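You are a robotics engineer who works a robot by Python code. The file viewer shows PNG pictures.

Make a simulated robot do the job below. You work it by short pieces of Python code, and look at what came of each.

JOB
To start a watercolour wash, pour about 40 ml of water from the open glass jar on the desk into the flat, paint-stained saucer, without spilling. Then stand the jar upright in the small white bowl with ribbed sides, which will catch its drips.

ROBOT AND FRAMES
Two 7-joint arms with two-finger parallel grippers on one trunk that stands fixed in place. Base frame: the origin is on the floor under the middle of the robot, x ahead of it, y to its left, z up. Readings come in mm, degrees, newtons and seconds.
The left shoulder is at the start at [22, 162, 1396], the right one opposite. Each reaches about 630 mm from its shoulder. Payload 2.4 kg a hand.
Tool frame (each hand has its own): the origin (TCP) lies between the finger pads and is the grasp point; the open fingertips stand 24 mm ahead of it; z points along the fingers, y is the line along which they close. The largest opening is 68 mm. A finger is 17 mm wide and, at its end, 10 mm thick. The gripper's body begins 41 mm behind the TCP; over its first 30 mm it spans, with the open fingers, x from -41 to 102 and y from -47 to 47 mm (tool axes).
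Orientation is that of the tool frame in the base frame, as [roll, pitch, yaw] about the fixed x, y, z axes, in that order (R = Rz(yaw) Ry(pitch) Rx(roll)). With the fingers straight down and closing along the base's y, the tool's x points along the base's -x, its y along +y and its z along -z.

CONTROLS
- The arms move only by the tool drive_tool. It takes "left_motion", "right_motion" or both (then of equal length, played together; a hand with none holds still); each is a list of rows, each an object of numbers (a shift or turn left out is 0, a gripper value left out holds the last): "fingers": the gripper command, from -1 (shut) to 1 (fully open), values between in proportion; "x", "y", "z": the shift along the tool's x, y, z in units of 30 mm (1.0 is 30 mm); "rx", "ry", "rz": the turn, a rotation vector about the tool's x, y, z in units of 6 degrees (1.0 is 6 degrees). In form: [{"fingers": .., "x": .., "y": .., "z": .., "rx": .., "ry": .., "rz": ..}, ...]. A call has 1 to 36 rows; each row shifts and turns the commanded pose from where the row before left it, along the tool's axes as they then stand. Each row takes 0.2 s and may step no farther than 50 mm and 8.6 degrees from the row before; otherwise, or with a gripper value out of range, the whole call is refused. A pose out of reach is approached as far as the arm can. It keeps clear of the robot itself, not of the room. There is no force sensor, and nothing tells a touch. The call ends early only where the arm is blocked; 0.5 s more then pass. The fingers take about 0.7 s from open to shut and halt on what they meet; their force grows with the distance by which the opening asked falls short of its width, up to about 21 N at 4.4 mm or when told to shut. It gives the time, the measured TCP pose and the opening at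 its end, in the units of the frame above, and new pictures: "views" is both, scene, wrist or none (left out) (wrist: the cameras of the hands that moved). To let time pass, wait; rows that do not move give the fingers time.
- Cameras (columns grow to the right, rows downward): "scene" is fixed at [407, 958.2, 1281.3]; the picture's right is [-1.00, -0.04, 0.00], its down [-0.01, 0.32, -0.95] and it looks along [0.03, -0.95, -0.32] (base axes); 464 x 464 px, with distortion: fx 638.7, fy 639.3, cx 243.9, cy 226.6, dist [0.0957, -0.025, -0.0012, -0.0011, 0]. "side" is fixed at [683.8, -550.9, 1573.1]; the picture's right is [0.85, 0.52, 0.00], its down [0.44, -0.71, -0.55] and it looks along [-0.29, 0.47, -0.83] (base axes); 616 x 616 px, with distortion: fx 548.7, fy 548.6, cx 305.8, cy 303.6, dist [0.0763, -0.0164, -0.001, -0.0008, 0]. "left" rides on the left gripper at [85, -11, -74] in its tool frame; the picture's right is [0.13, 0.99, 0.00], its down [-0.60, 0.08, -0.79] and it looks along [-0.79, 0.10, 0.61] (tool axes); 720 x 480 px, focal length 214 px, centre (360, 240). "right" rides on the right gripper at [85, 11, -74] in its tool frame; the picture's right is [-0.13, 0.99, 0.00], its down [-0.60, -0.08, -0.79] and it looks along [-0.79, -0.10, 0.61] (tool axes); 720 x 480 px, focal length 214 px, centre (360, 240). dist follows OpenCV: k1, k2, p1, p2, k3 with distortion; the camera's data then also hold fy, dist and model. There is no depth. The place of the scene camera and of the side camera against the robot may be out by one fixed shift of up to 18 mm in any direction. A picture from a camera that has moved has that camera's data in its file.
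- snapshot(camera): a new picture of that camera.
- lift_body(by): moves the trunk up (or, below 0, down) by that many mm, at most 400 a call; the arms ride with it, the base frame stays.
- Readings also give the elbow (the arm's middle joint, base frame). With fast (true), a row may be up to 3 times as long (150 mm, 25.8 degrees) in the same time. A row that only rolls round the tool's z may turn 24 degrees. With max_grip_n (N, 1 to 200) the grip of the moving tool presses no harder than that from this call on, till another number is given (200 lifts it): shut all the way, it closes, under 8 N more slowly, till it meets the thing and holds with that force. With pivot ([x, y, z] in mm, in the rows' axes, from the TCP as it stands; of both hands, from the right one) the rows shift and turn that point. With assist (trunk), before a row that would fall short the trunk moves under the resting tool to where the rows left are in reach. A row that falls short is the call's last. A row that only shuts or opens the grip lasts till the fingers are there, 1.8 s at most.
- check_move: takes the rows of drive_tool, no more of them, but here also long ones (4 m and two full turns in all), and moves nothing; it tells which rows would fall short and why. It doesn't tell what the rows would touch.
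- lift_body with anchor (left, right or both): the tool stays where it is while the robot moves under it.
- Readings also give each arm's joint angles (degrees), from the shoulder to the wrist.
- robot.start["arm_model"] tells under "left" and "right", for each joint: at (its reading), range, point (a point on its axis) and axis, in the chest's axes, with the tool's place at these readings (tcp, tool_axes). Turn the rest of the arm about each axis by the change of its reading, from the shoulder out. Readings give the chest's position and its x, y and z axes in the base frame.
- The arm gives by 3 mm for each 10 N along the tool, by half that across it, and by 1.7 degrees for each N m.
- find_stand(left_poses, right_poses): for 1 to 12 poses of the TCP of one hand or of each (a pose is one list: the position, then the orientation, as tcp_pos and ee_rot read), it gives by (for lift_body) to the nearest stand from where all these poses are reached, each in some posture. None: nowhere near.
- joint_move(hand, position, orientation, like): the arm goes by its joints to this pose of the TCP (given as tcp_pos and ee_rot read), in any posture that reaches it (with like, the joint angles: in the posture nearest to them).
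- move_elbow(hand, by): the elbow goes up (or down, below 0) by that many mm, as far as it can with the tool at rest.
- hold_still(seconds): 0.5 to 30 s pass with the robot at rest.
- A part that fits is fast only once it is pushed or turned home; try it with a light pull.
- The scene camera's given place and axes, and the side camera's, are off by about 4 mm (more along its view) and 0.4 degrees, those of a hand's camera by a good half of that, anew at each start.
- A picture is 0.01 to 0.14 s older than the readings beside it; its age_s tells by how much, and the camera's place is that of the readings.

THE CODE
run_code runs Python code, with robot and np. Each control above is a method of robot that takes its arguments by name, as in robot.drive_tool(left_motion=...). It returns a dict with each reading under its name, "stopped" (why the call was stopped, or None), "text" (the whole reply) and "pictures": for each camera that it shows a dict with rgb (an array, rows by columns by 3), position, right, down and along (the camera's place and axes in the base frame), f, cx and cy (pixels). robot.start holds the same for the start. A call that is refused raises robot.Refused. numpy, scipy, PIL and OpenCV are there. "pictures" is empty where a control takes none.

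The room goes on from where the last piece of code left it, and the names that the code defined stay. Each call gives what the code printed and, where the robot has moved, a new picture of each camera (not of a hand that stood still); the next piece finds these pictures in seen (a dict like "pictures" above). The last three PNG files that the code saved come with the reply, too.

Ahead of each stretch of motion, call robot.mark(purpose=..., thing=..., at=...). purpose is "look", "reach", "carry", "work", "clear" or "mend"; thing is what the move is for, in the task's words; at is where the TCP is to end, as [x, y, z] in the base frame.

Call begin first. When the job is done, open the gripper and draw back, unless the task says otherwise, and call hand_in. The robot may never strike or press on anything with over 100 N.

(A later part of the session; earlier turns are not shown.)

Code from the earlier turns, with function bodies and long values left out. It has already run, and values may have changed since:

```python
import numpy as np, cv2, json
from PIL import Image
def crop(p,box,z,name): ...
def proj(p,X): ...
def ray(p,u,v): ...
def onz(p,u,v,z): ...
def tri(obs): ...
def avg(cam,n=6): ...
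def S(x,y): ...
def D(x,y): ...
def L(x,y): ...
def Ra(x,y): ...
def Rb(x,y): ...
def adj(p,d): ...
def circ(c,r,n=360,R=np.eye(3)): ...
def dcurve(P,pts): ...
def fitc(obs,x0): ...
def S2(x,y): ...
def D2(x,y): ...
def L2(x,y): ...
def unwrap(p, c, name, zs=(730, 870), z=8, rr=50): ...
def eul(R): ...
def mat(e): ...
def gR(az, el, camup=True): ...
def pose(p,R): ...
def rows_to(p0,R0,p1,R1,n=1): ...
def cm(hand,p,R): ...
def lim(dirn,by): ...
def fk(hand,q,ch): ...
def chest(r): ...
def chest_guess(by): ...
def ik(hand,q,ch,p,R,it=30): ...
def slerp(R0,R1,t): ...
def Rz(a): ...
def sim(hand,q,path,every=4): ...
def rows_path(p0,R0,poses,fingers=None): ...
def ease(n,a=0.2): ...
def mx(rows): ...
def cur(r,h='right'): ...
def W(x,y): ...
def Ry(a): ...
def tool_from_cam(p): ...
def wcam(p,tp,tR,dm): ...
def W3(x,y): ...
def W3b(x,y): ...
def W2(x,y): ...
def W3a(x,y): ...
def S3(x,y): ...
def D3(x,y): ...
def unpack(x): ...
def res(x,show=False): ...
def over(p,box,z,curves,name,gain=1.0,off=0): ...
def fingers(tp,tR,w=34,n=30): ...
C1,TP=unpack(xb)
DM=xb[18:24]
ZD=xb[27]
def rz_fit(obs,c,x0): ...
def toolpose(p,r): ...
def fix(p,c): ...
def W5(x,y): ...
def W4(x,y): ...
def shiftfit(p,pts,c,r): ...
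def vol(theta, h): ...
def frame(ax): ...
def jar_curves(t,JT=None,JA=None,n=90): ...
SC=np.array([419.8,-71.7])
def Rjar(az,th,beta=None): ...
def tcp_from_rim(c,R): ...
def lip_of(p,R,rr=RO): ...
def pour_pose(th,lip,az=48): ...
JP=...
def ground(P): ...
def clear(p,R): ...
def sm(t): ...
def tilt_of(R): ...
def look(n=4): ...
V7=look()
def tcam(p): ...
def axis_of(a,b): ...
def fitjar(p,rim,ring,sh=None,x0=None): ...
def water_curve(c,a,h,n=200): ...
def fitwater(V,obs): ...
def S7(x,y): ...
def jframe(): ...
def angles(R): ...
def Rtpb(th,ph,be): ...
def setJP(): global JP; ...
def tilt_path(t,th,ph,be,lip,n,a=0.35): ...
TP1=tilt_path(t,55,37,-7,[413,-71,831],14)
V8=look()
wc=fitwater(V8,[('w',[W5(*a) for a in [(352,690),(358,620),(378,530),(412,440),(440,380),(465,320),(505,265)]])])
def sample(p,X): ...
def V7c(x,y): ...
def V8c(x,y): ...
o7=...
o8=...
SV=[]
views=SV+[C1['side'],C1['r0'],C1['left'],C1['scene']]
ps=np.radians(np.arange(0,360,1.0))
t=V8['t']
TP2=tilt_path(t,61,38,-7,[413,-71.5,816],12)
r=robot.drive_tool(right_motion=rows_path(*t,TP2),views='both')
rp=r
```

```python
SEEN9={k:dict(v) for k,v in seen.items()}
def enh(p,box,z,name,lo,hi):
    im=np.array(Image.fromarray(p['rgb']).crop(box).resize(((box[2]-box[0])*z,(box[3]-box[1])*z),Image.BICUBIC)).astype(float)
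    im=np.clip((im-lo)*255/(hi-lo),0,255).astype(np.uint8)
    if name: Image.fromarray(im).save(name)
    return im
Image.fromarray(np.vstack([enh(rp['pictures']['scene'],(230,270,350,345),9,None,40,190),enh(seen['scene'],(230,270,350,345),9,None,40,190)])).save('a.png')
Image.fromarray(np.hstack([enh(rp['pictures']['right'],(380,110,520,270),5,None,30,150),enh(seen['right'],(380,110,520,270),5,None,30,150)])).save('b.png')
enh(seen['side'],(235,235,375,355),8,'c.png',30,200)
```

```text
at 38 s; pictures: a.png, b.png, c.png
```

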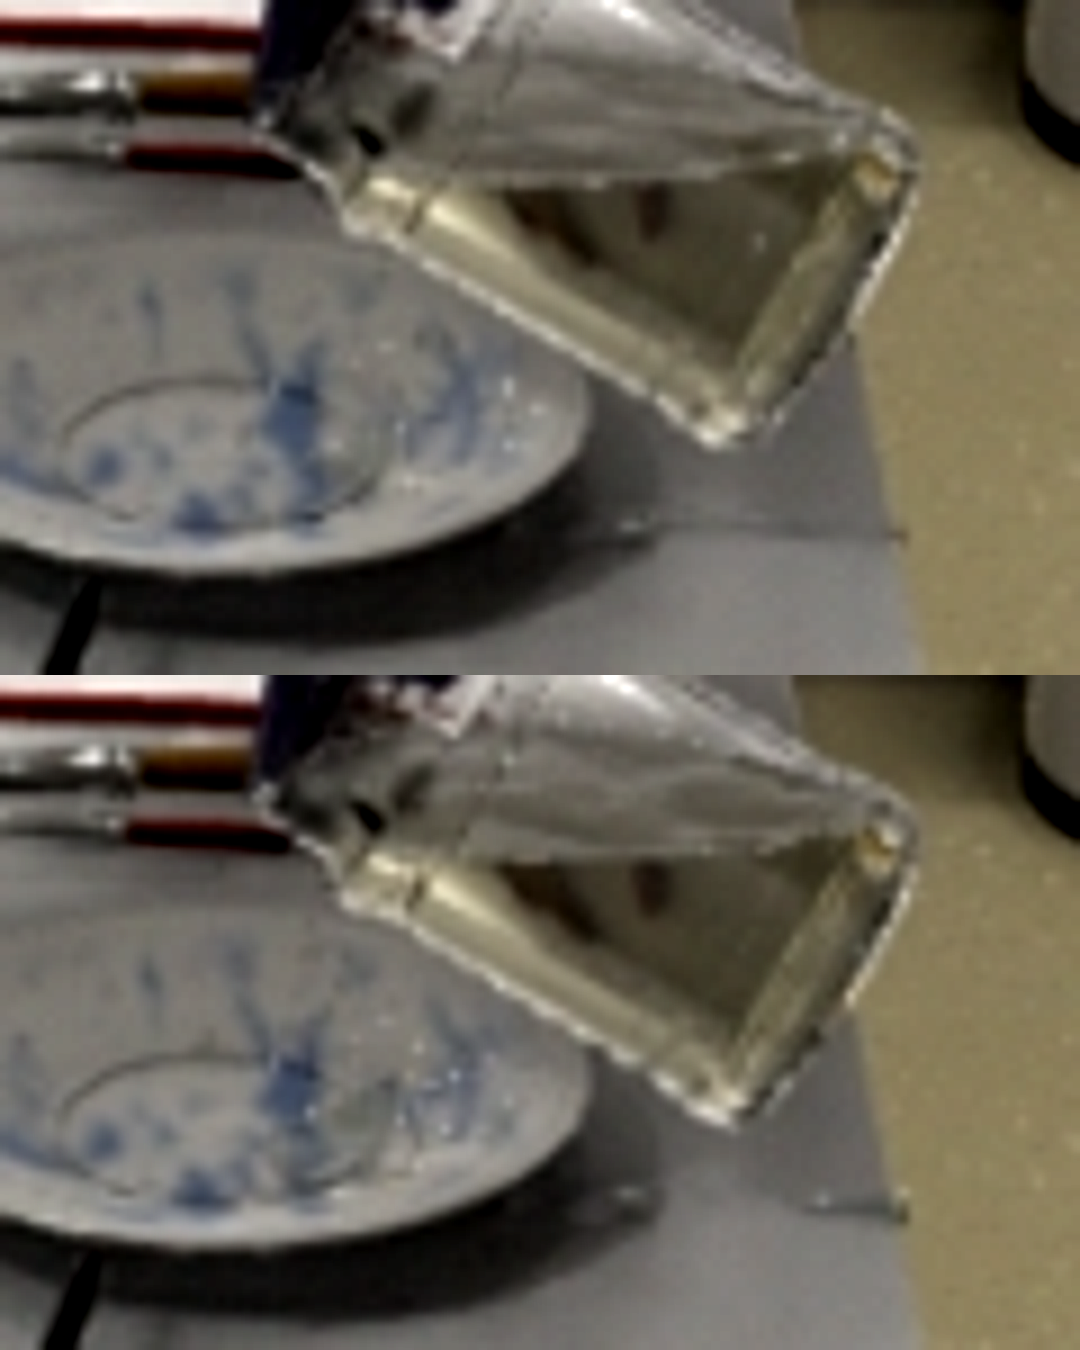

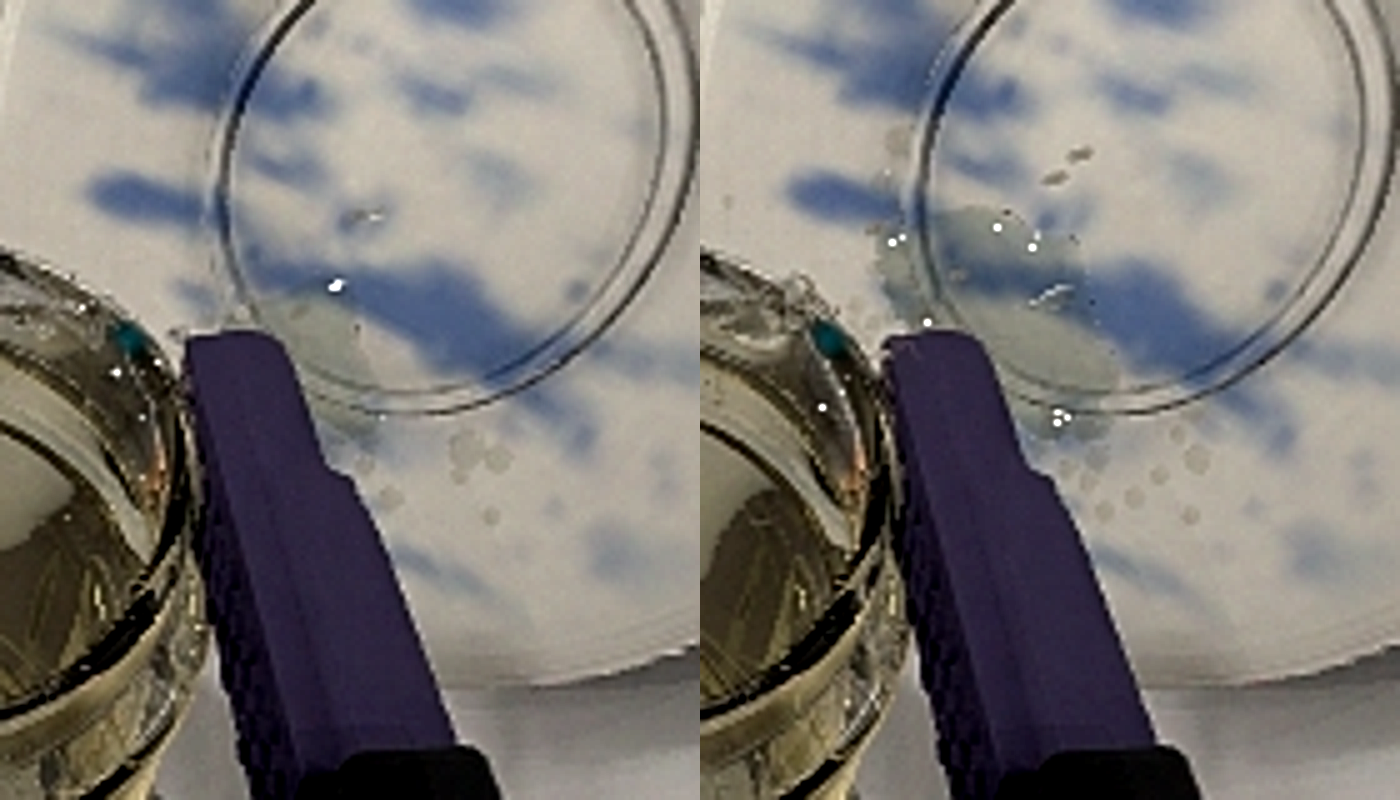

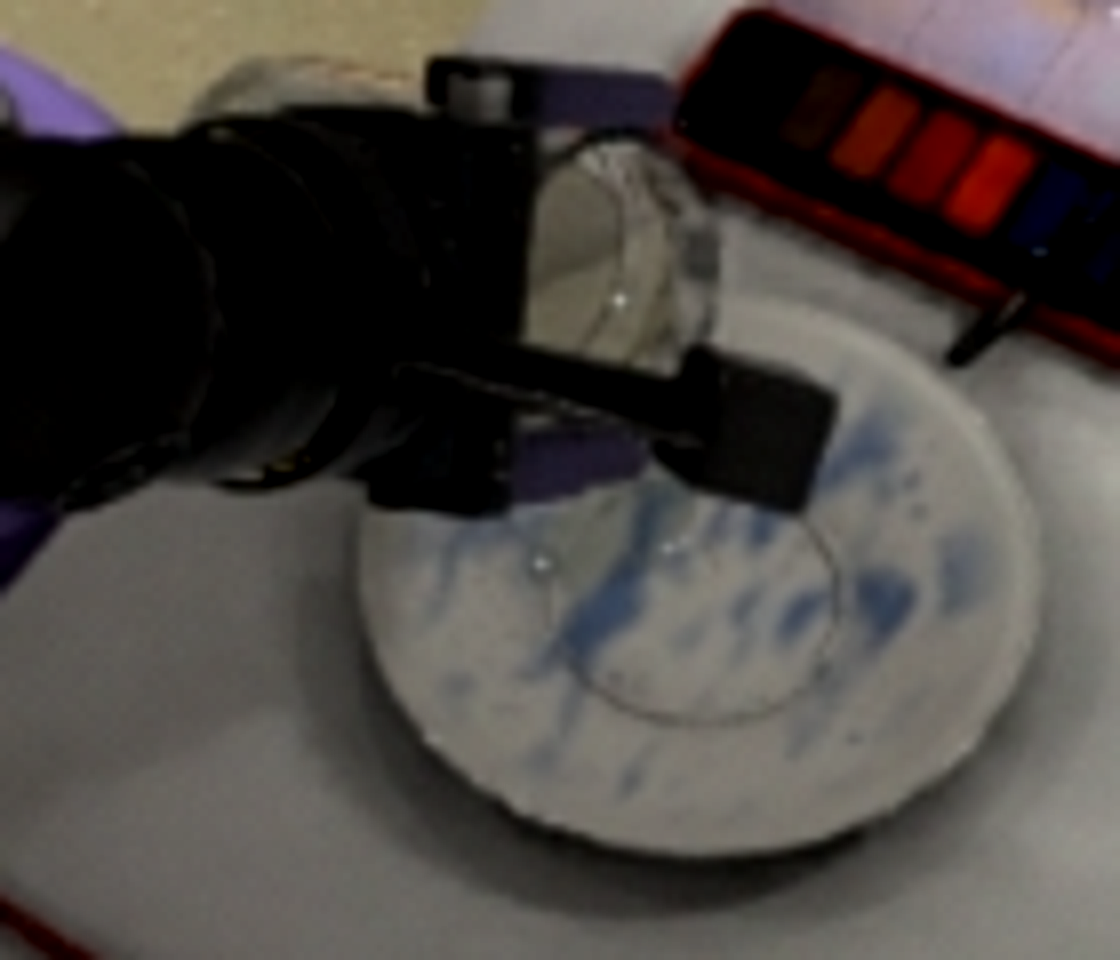

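```python
t=toolpose(rp['pictures']['right'],rp); a0=np.array(angles(t[1])); l0=lip_of(*t)
MV=[]
for kt,kz,kx in zip([.3,.7,.95,1,1,1,1],[.3,.7,.95,1,1,1,1],[.04,.17,.38,.62,.82,.95,1]):
    R=Rtpb(a0[0]+(57.5-a0[0])*kt,a0[1],a0[2]); lp=np.array([l0[0]+(464-l0[0])*kx,l0[1]+(-77-l0[1])*kx,l0[2]+(834-l0[2])*kz])
    MV.append((lp-lip_of(np.zeros(3),R),R))
cl=[round(clear(*a)) for a in MV]; print(a0,l0,cl)
if min(cl)>=7:
    robot.mark(purpose='mend',thing='pour water from the jar into the saucer',at=[float(v) for v in MV[-1][0]])
    r=robot.drive_tool(right_motion=rows_path(*t,MV),views='both'); print(r['text']); rq=r
    enh(r['pictures']['scene'],(200,250,350,350),8,'a.png',30,200)
    enh(r['pictures']['right'],(330,20,660,340),3,'b.png',20,160)
```

```text
[60.90807761 38.02792798 -7.02462021] [412.72148065 -71.43977077 817.01462717] [15, 15, 11, 11, 15, 18, 19]
time_s: 41.1
left_tcp_pos: [136.9, 334.8, 490.7]
left_ee_rot: [-179.8, -0.1, 179.9]
left_opening: 67.8
left_joint angles: [-45.5, 36.0, 27.7, 120.9, 44.8, -67.8, -1.3]
left_elbow: [-62.4, 313.5, 755.0]
right_tcp_pos: [441.4, -81.2, 865.3]
right_ee_rot: [-134.2, -24.6, 5.3]
right_opening: 62.2
right_joint angles: [115.2, 55.3, -74.9, 102.2, 120.1, -63.5, -147.9]
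right_elbow: [244.4, -343.5, 892.0]
right joints allow a turn about the tool's z of: [350.0, -20.0]
trunk travel left (down, up): [-84.0, 766.0]
chest position: [76.3, -0.7, 869.9]
chest axes: [[0.9546, -0.0001, -0.2978], [0.0, 1.0, -0.0004], [0.2978, 0.0004, 0.9546]]
at 42 s; pictures: scene, right, side, a.png, b.png
```

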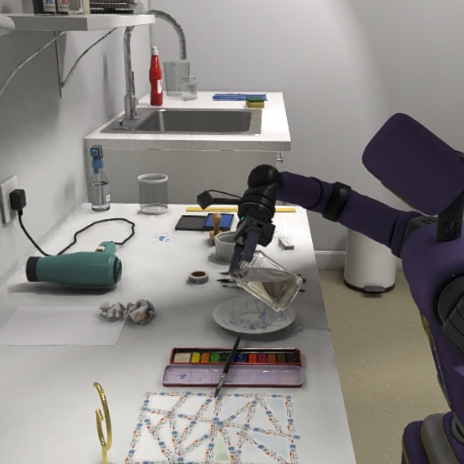

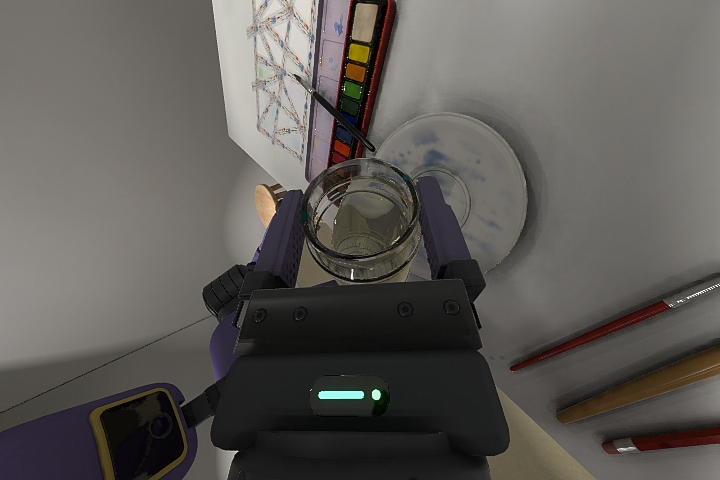

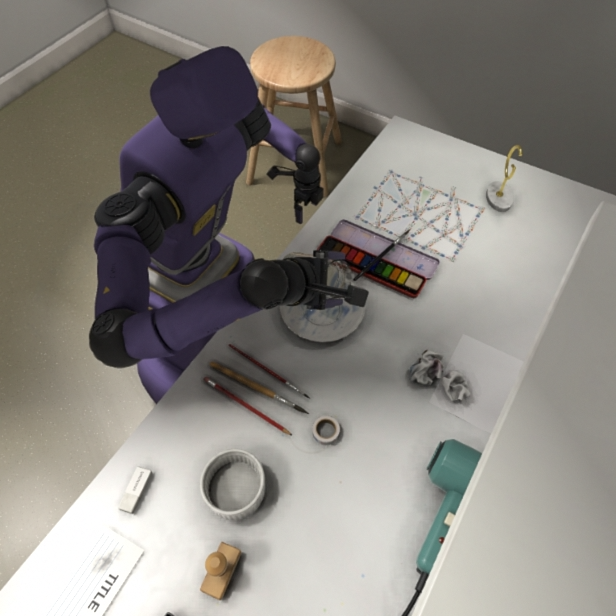

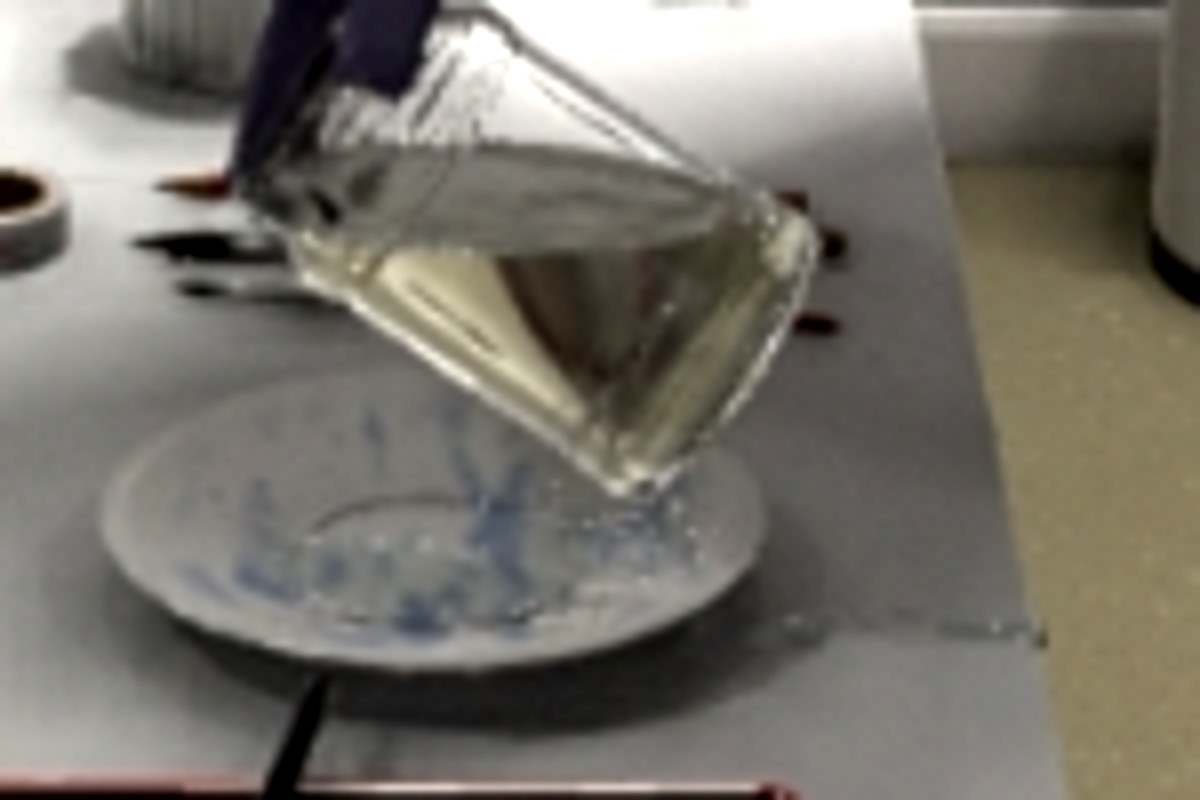

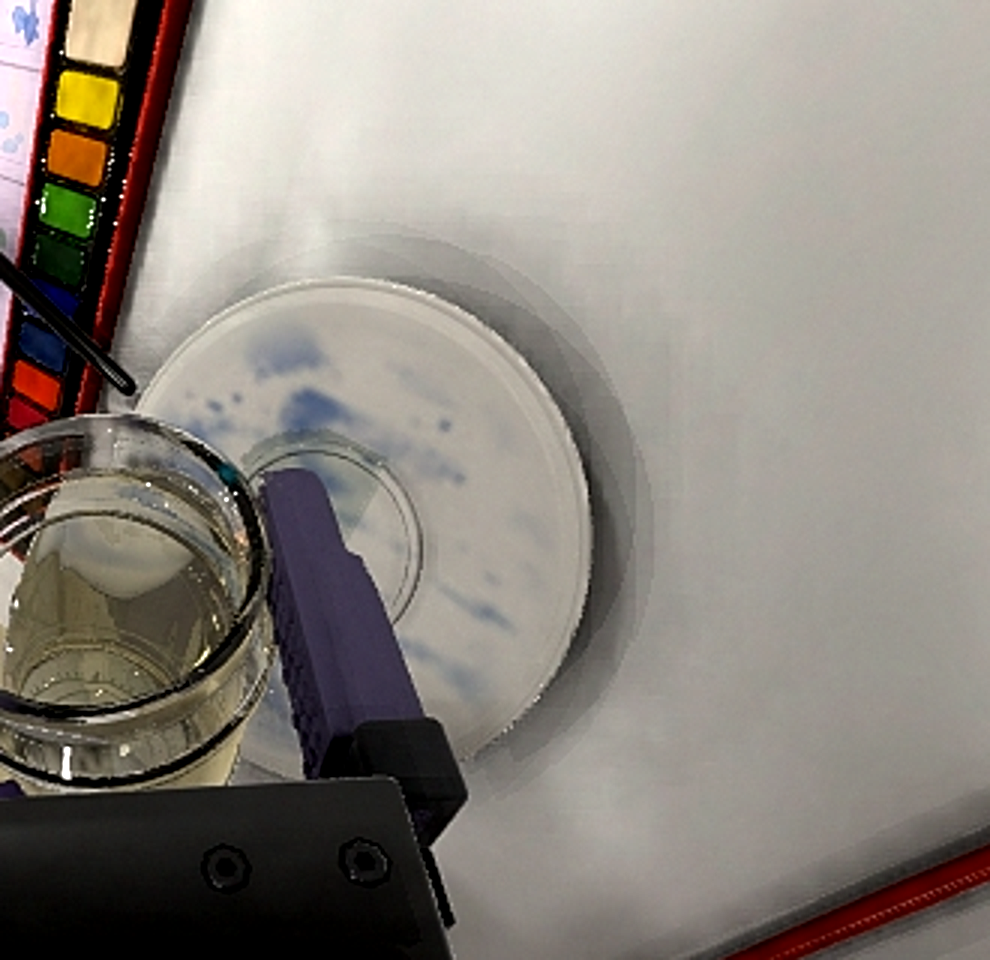

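```python
V10=look(6); t=V10['t']; print(angles(t[1]),'lip',lip_of(*t))
enh(V10['s'],(200,270,350,350),8,'a.png',40,170)
enh(V10['d'],(240,240,375,355),8,'b.png',40,200)
over(V10['w'],(290,100,540,300),5,[],'c.png',1.8,20)
for u,v in [(300,328.5),(323,329),(330,329.5)]: print(onz(V10['s'],u,v,ZD).round())
```

```text
(np.float64(57.43085074578973), np.float64(38.14745607929863), np.float64(-6.940630599865683)) lip [465.3152107  -75.1859903  833.02275292]
[337. -54. 740.]
[296. -54. 740.]
[284. -52. 740.]
at 42 s; pictures: a.png, b.png, c.png
```

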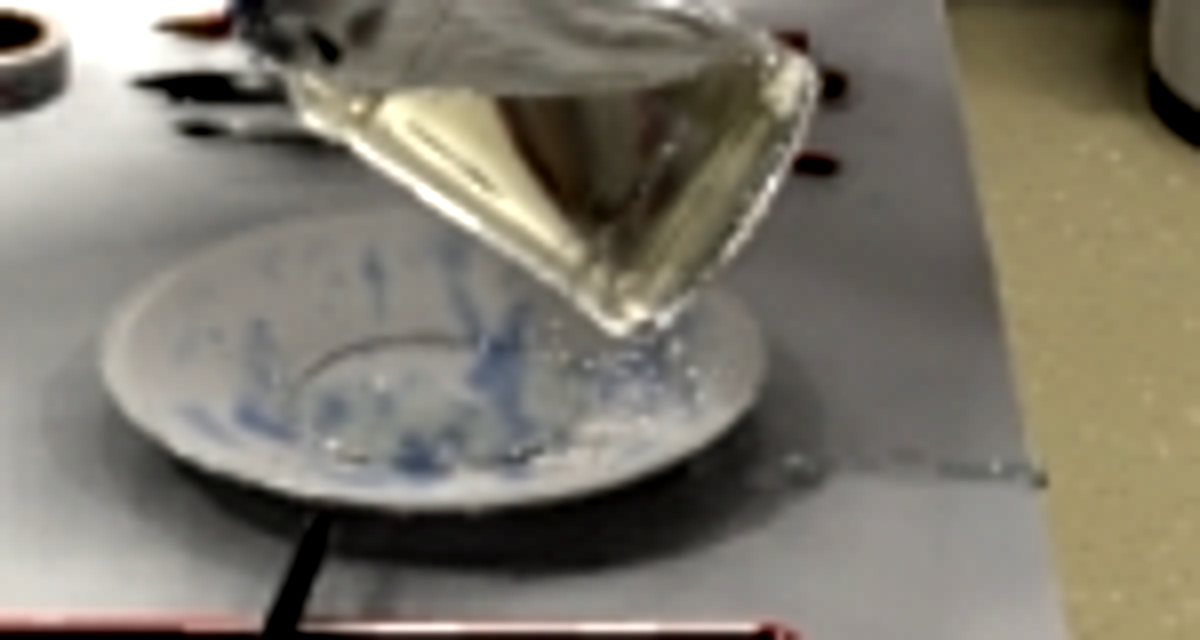

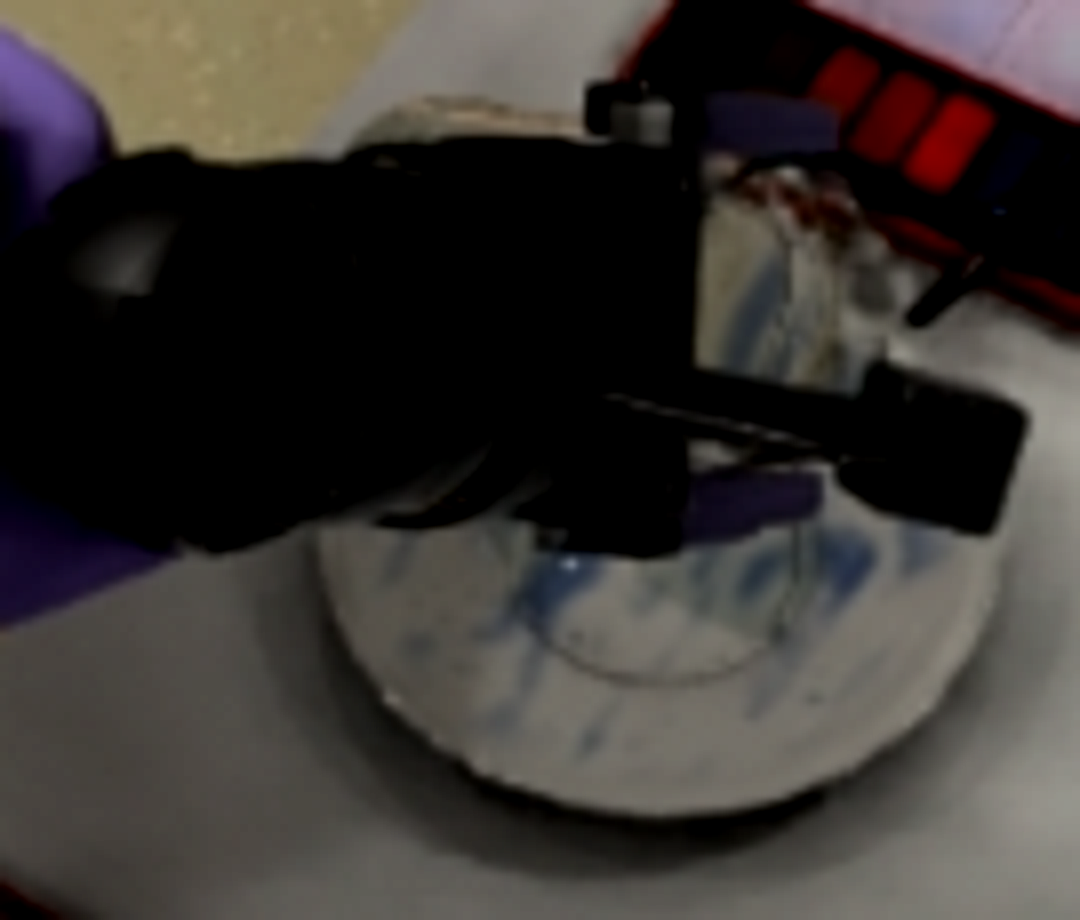

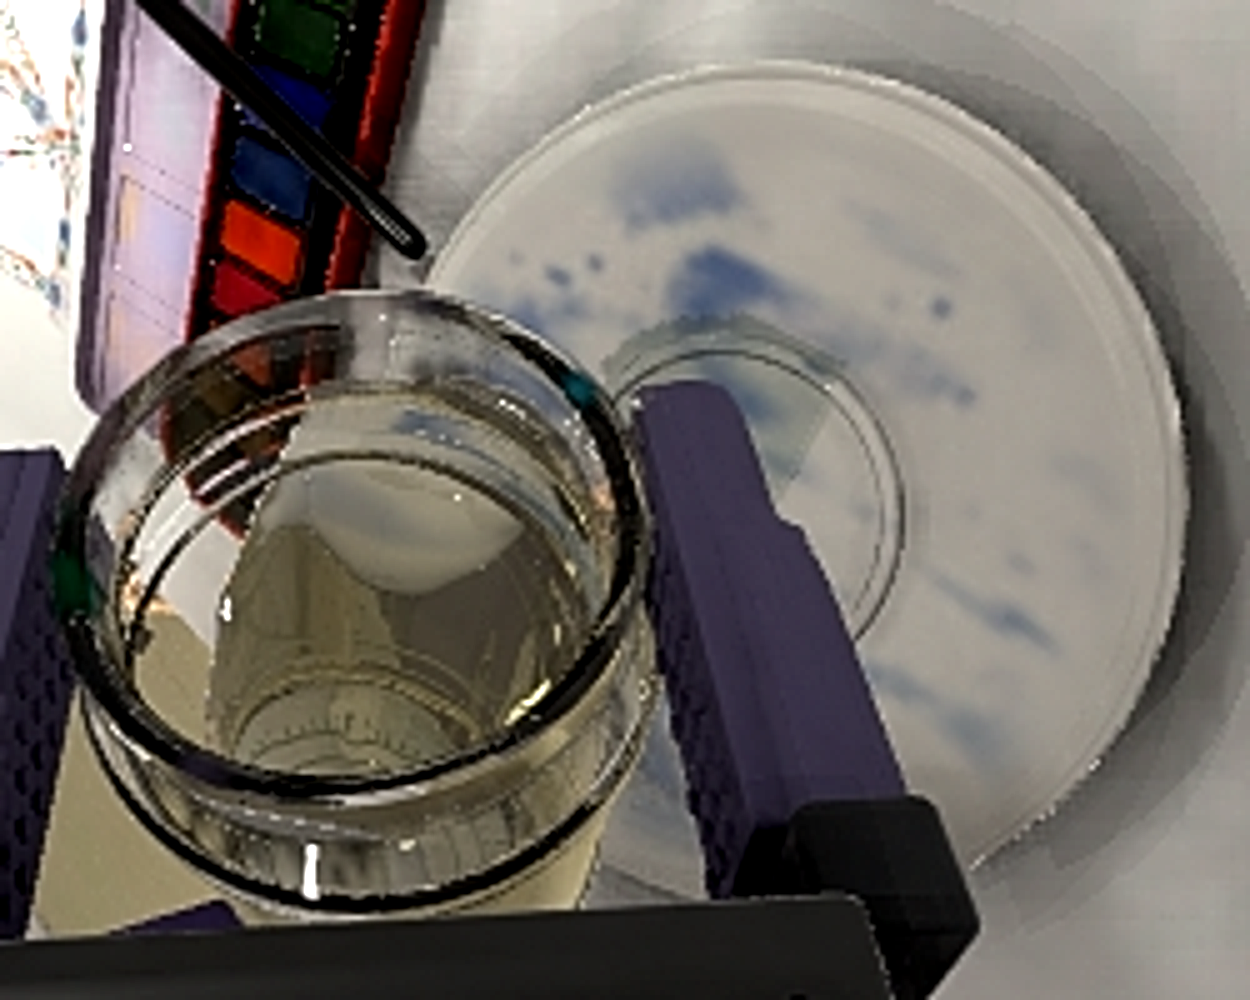

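```python
t=V10['t']
def W10(x,y): return (290+x/5,100+y/5)
wc=fitwater(V10,[('w',[W10(*a) for a in [(207,720),(210,660),(222,595),(245,530),(268,485),(285,440),(308,398)]])])
over(V10['w'],(280,145,445,295),7,[wc]+jar_curves(t)[:1],'a.png',1.7,10)
over(V10['s'],(200,230,330,345),9,jar_curves(t)+[circ([*SC,759.4],74.8,90)],'b.png',1.3,10)
P=t[0]+JP@t[1].T; i=P[:,2].argmin(); print('lowest',P[i].round(1))
d=ray(V10['s'],278.1,311.9); print('scene lowest',(V10['s']['position']+d*(P[i][1]-V10['s']['position'][1])/d[1]).round(1))
for th,z in [(57.5,826),(60.5,819),(63.5,814),(66,810)]:
    R=Rtpb(th,38,-7); p=np.array([465,-77,z])-lip_of(np.zeros(3),R); P=p+JP@R.T; print(th,round(clear(p,R),1),P[P[:,2].argmin()].round())
```

```text
tilt 57.4 level -24.7 (lip -24.4) poured -1.8 [-0.   0.3  0.5 -0.  -0.8 -0.6  0.8]
lowest [372.1 -62.6 770.4]
scene lowest [376.5 -62.6 767.7]
57.5 11.7 [372. -64. 763.]
60.5 8.4 [374. -64. 761.]
63.5 7.3 [372. -64. 761.]
66 6.8 [369. -64. 761.]
at 42 s; pictures: a.png, b.png
```

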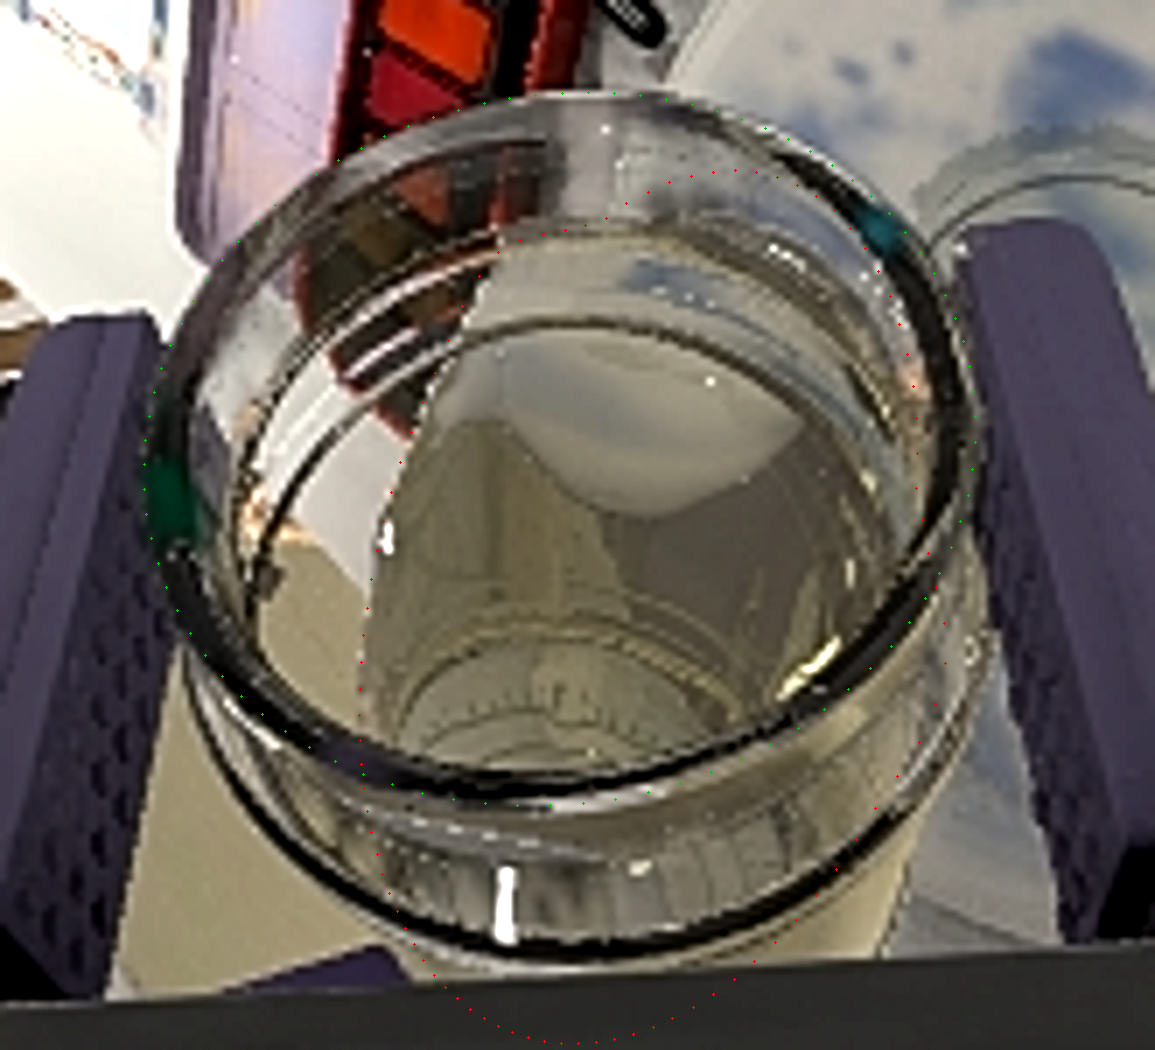

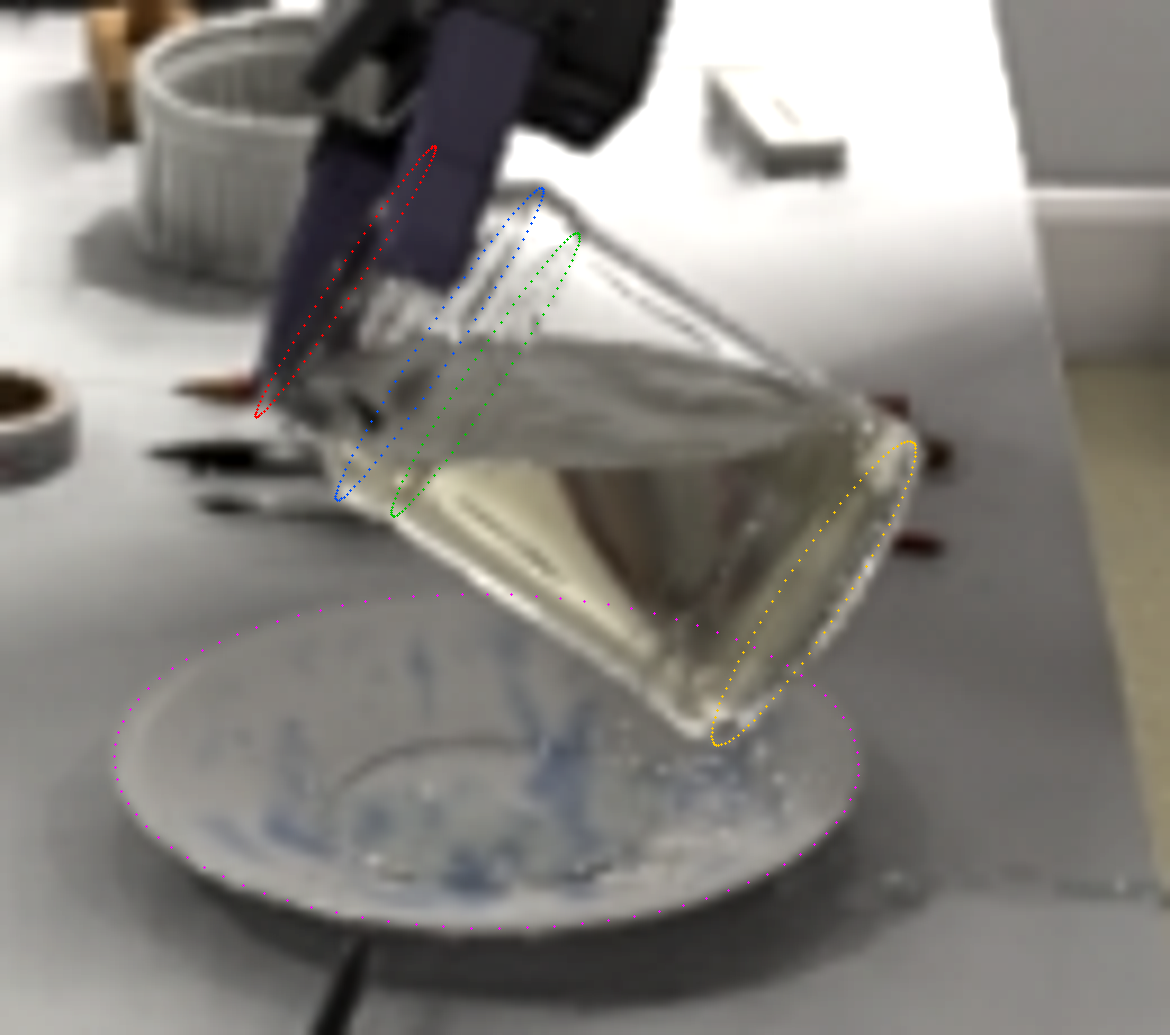

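```python
t=V10['t']; a0=np.array(angles(t[1])); l0=lip_of(*t)
ths=np.r_[a0[0]+np.array([.2,.7,1.3,1.9,2.4,2.8]),np.linspace(a0[0]+3.05,63.5,15)]
PP=[]
for th in ths:
    R=Rtpb(th,a0[1],a0[2]); lp=np.array([l0[0],l0[1]-min(1,(th-a0[0])/3)*1.0,np.interp(th,[a0[0],60.5,63.5],[l0[2],821,816])])
    PP.append((lp-lip_of(np.zeros(3),R),R))
print([round(clear(*a)) for a in PP])
robot.mark(purpose='work',thing='pour water from the jar into the saucer',at=[float(v) for v in PP[-1][0]])
r=robot.drive_tool(right_motion=rows_path(*t,PP),views='both'); print(r['time_s'],r['right_tcp_pos'],r['right_ee_rot'],r['stopped']); r11=r
enh(r['pictures']['scene'],(200,250,350,350),8,'a.png',30,190)
enh(r['pictures']['right'],(290,80,560,300),5,'b.png',20,160)
```

```text
[18, 17, 15, 14, 12, 11, 11, 10, 10, 10, 10, 10, 10, 10, 10, 10, 10, 10, 10, 9, 9]
46.1 [444.0, -84.9, 850.4] [-132.8, -18.9, 4.9] None
at 47 s; pictures: scene, right, side, a.png, b.png
```

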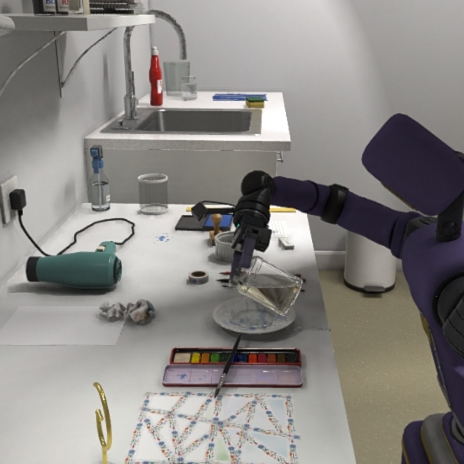

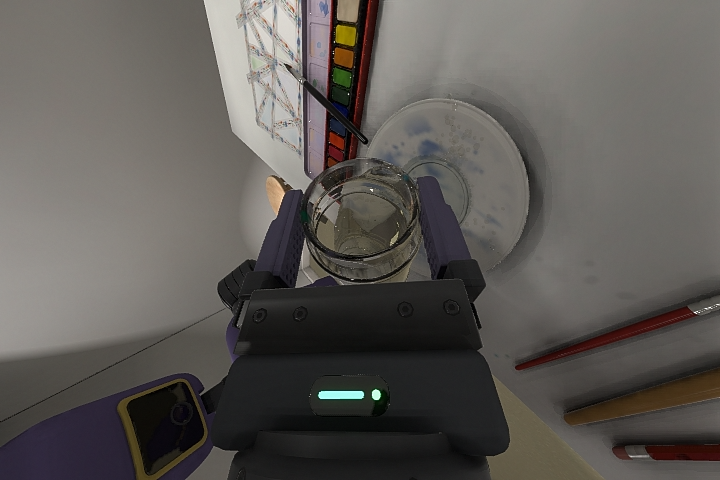

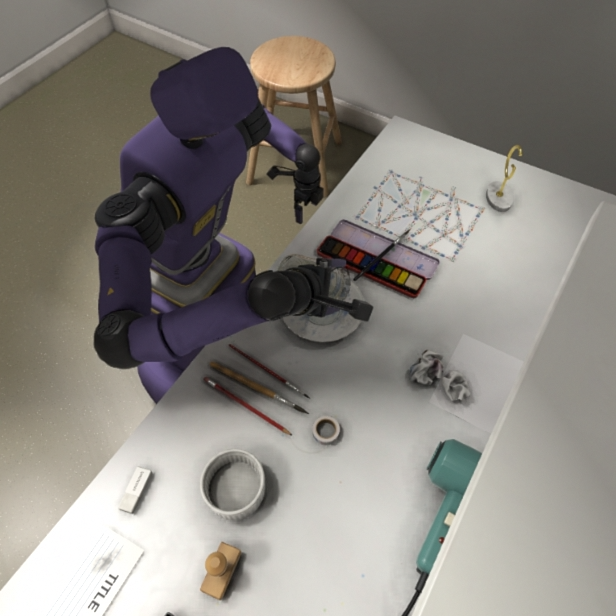

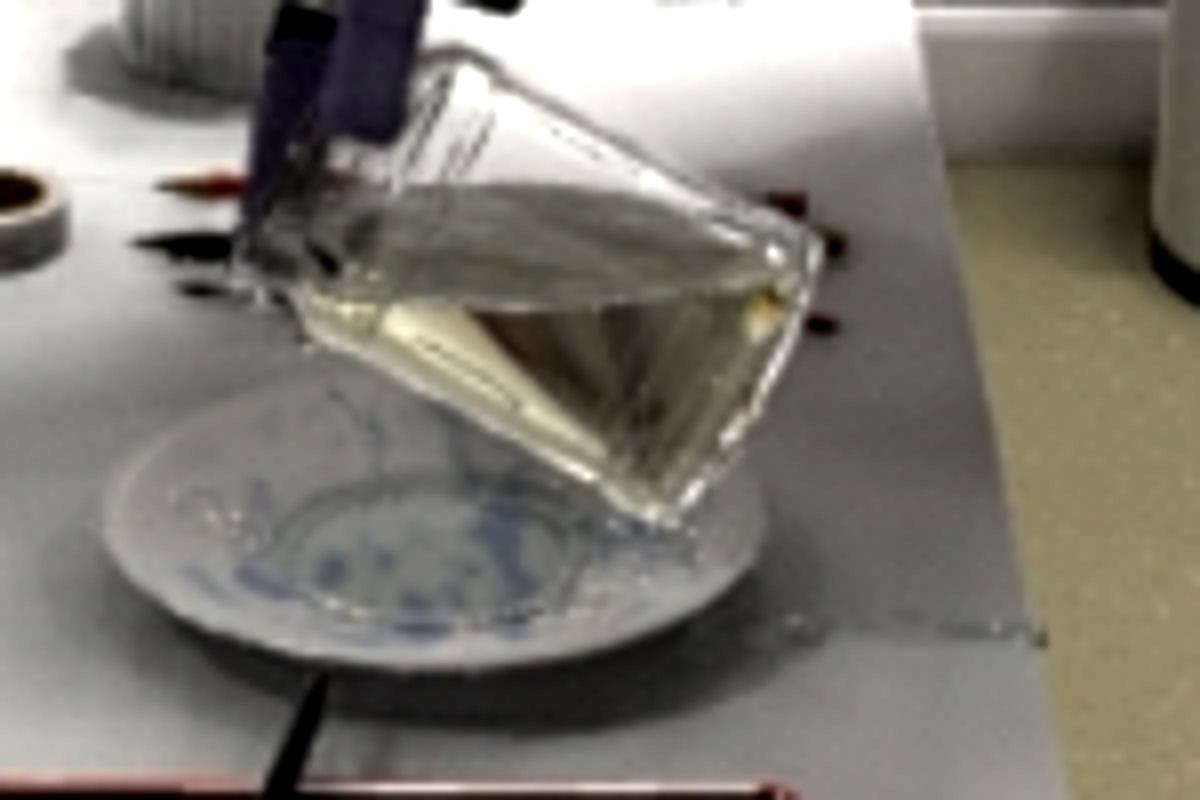

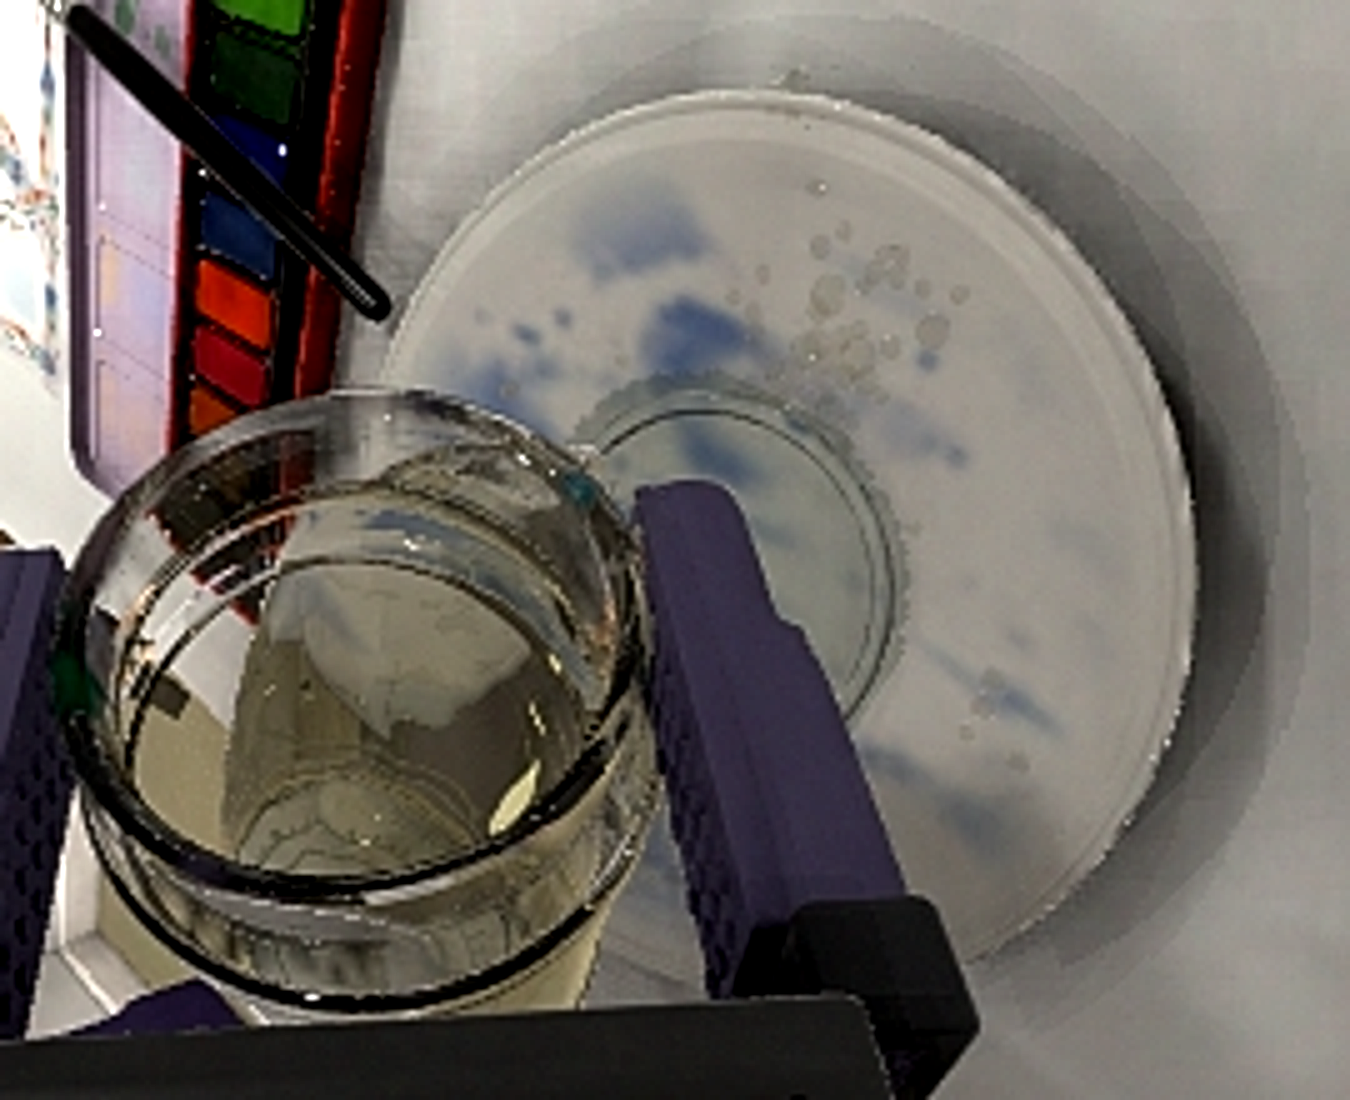

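```python
r=robot.hold_still(seconds=2.0); print(r['time_s'])
def quick(r):
    A={c:robot.snapshot(camera=c)['pictures'][c] for c in ['right','scene']}
    t=toolpose(A['right'],r); return dict(t=t,w=wcam(A['right'],*t,DM),s=fix(A['scene'],'scene'),r=r)
V12=quick(r); print(angles(V12['t'][1]),lip_of(*V12['t']))
enh(V12['s'],(200,250,350,350),8,'a.png',30,190)
enh(V12['w'],(290,80,560,300),5,'b.png',20,160)
```

```text
52.8
(np.float64(63.435187051011034), np.float64(38.06653219644471), np.float64(-6.941555099019065)) [465.42407518 -78.08952437 816.07339587]
at 54 s; pictures: scene, side, a.png, b.png
```

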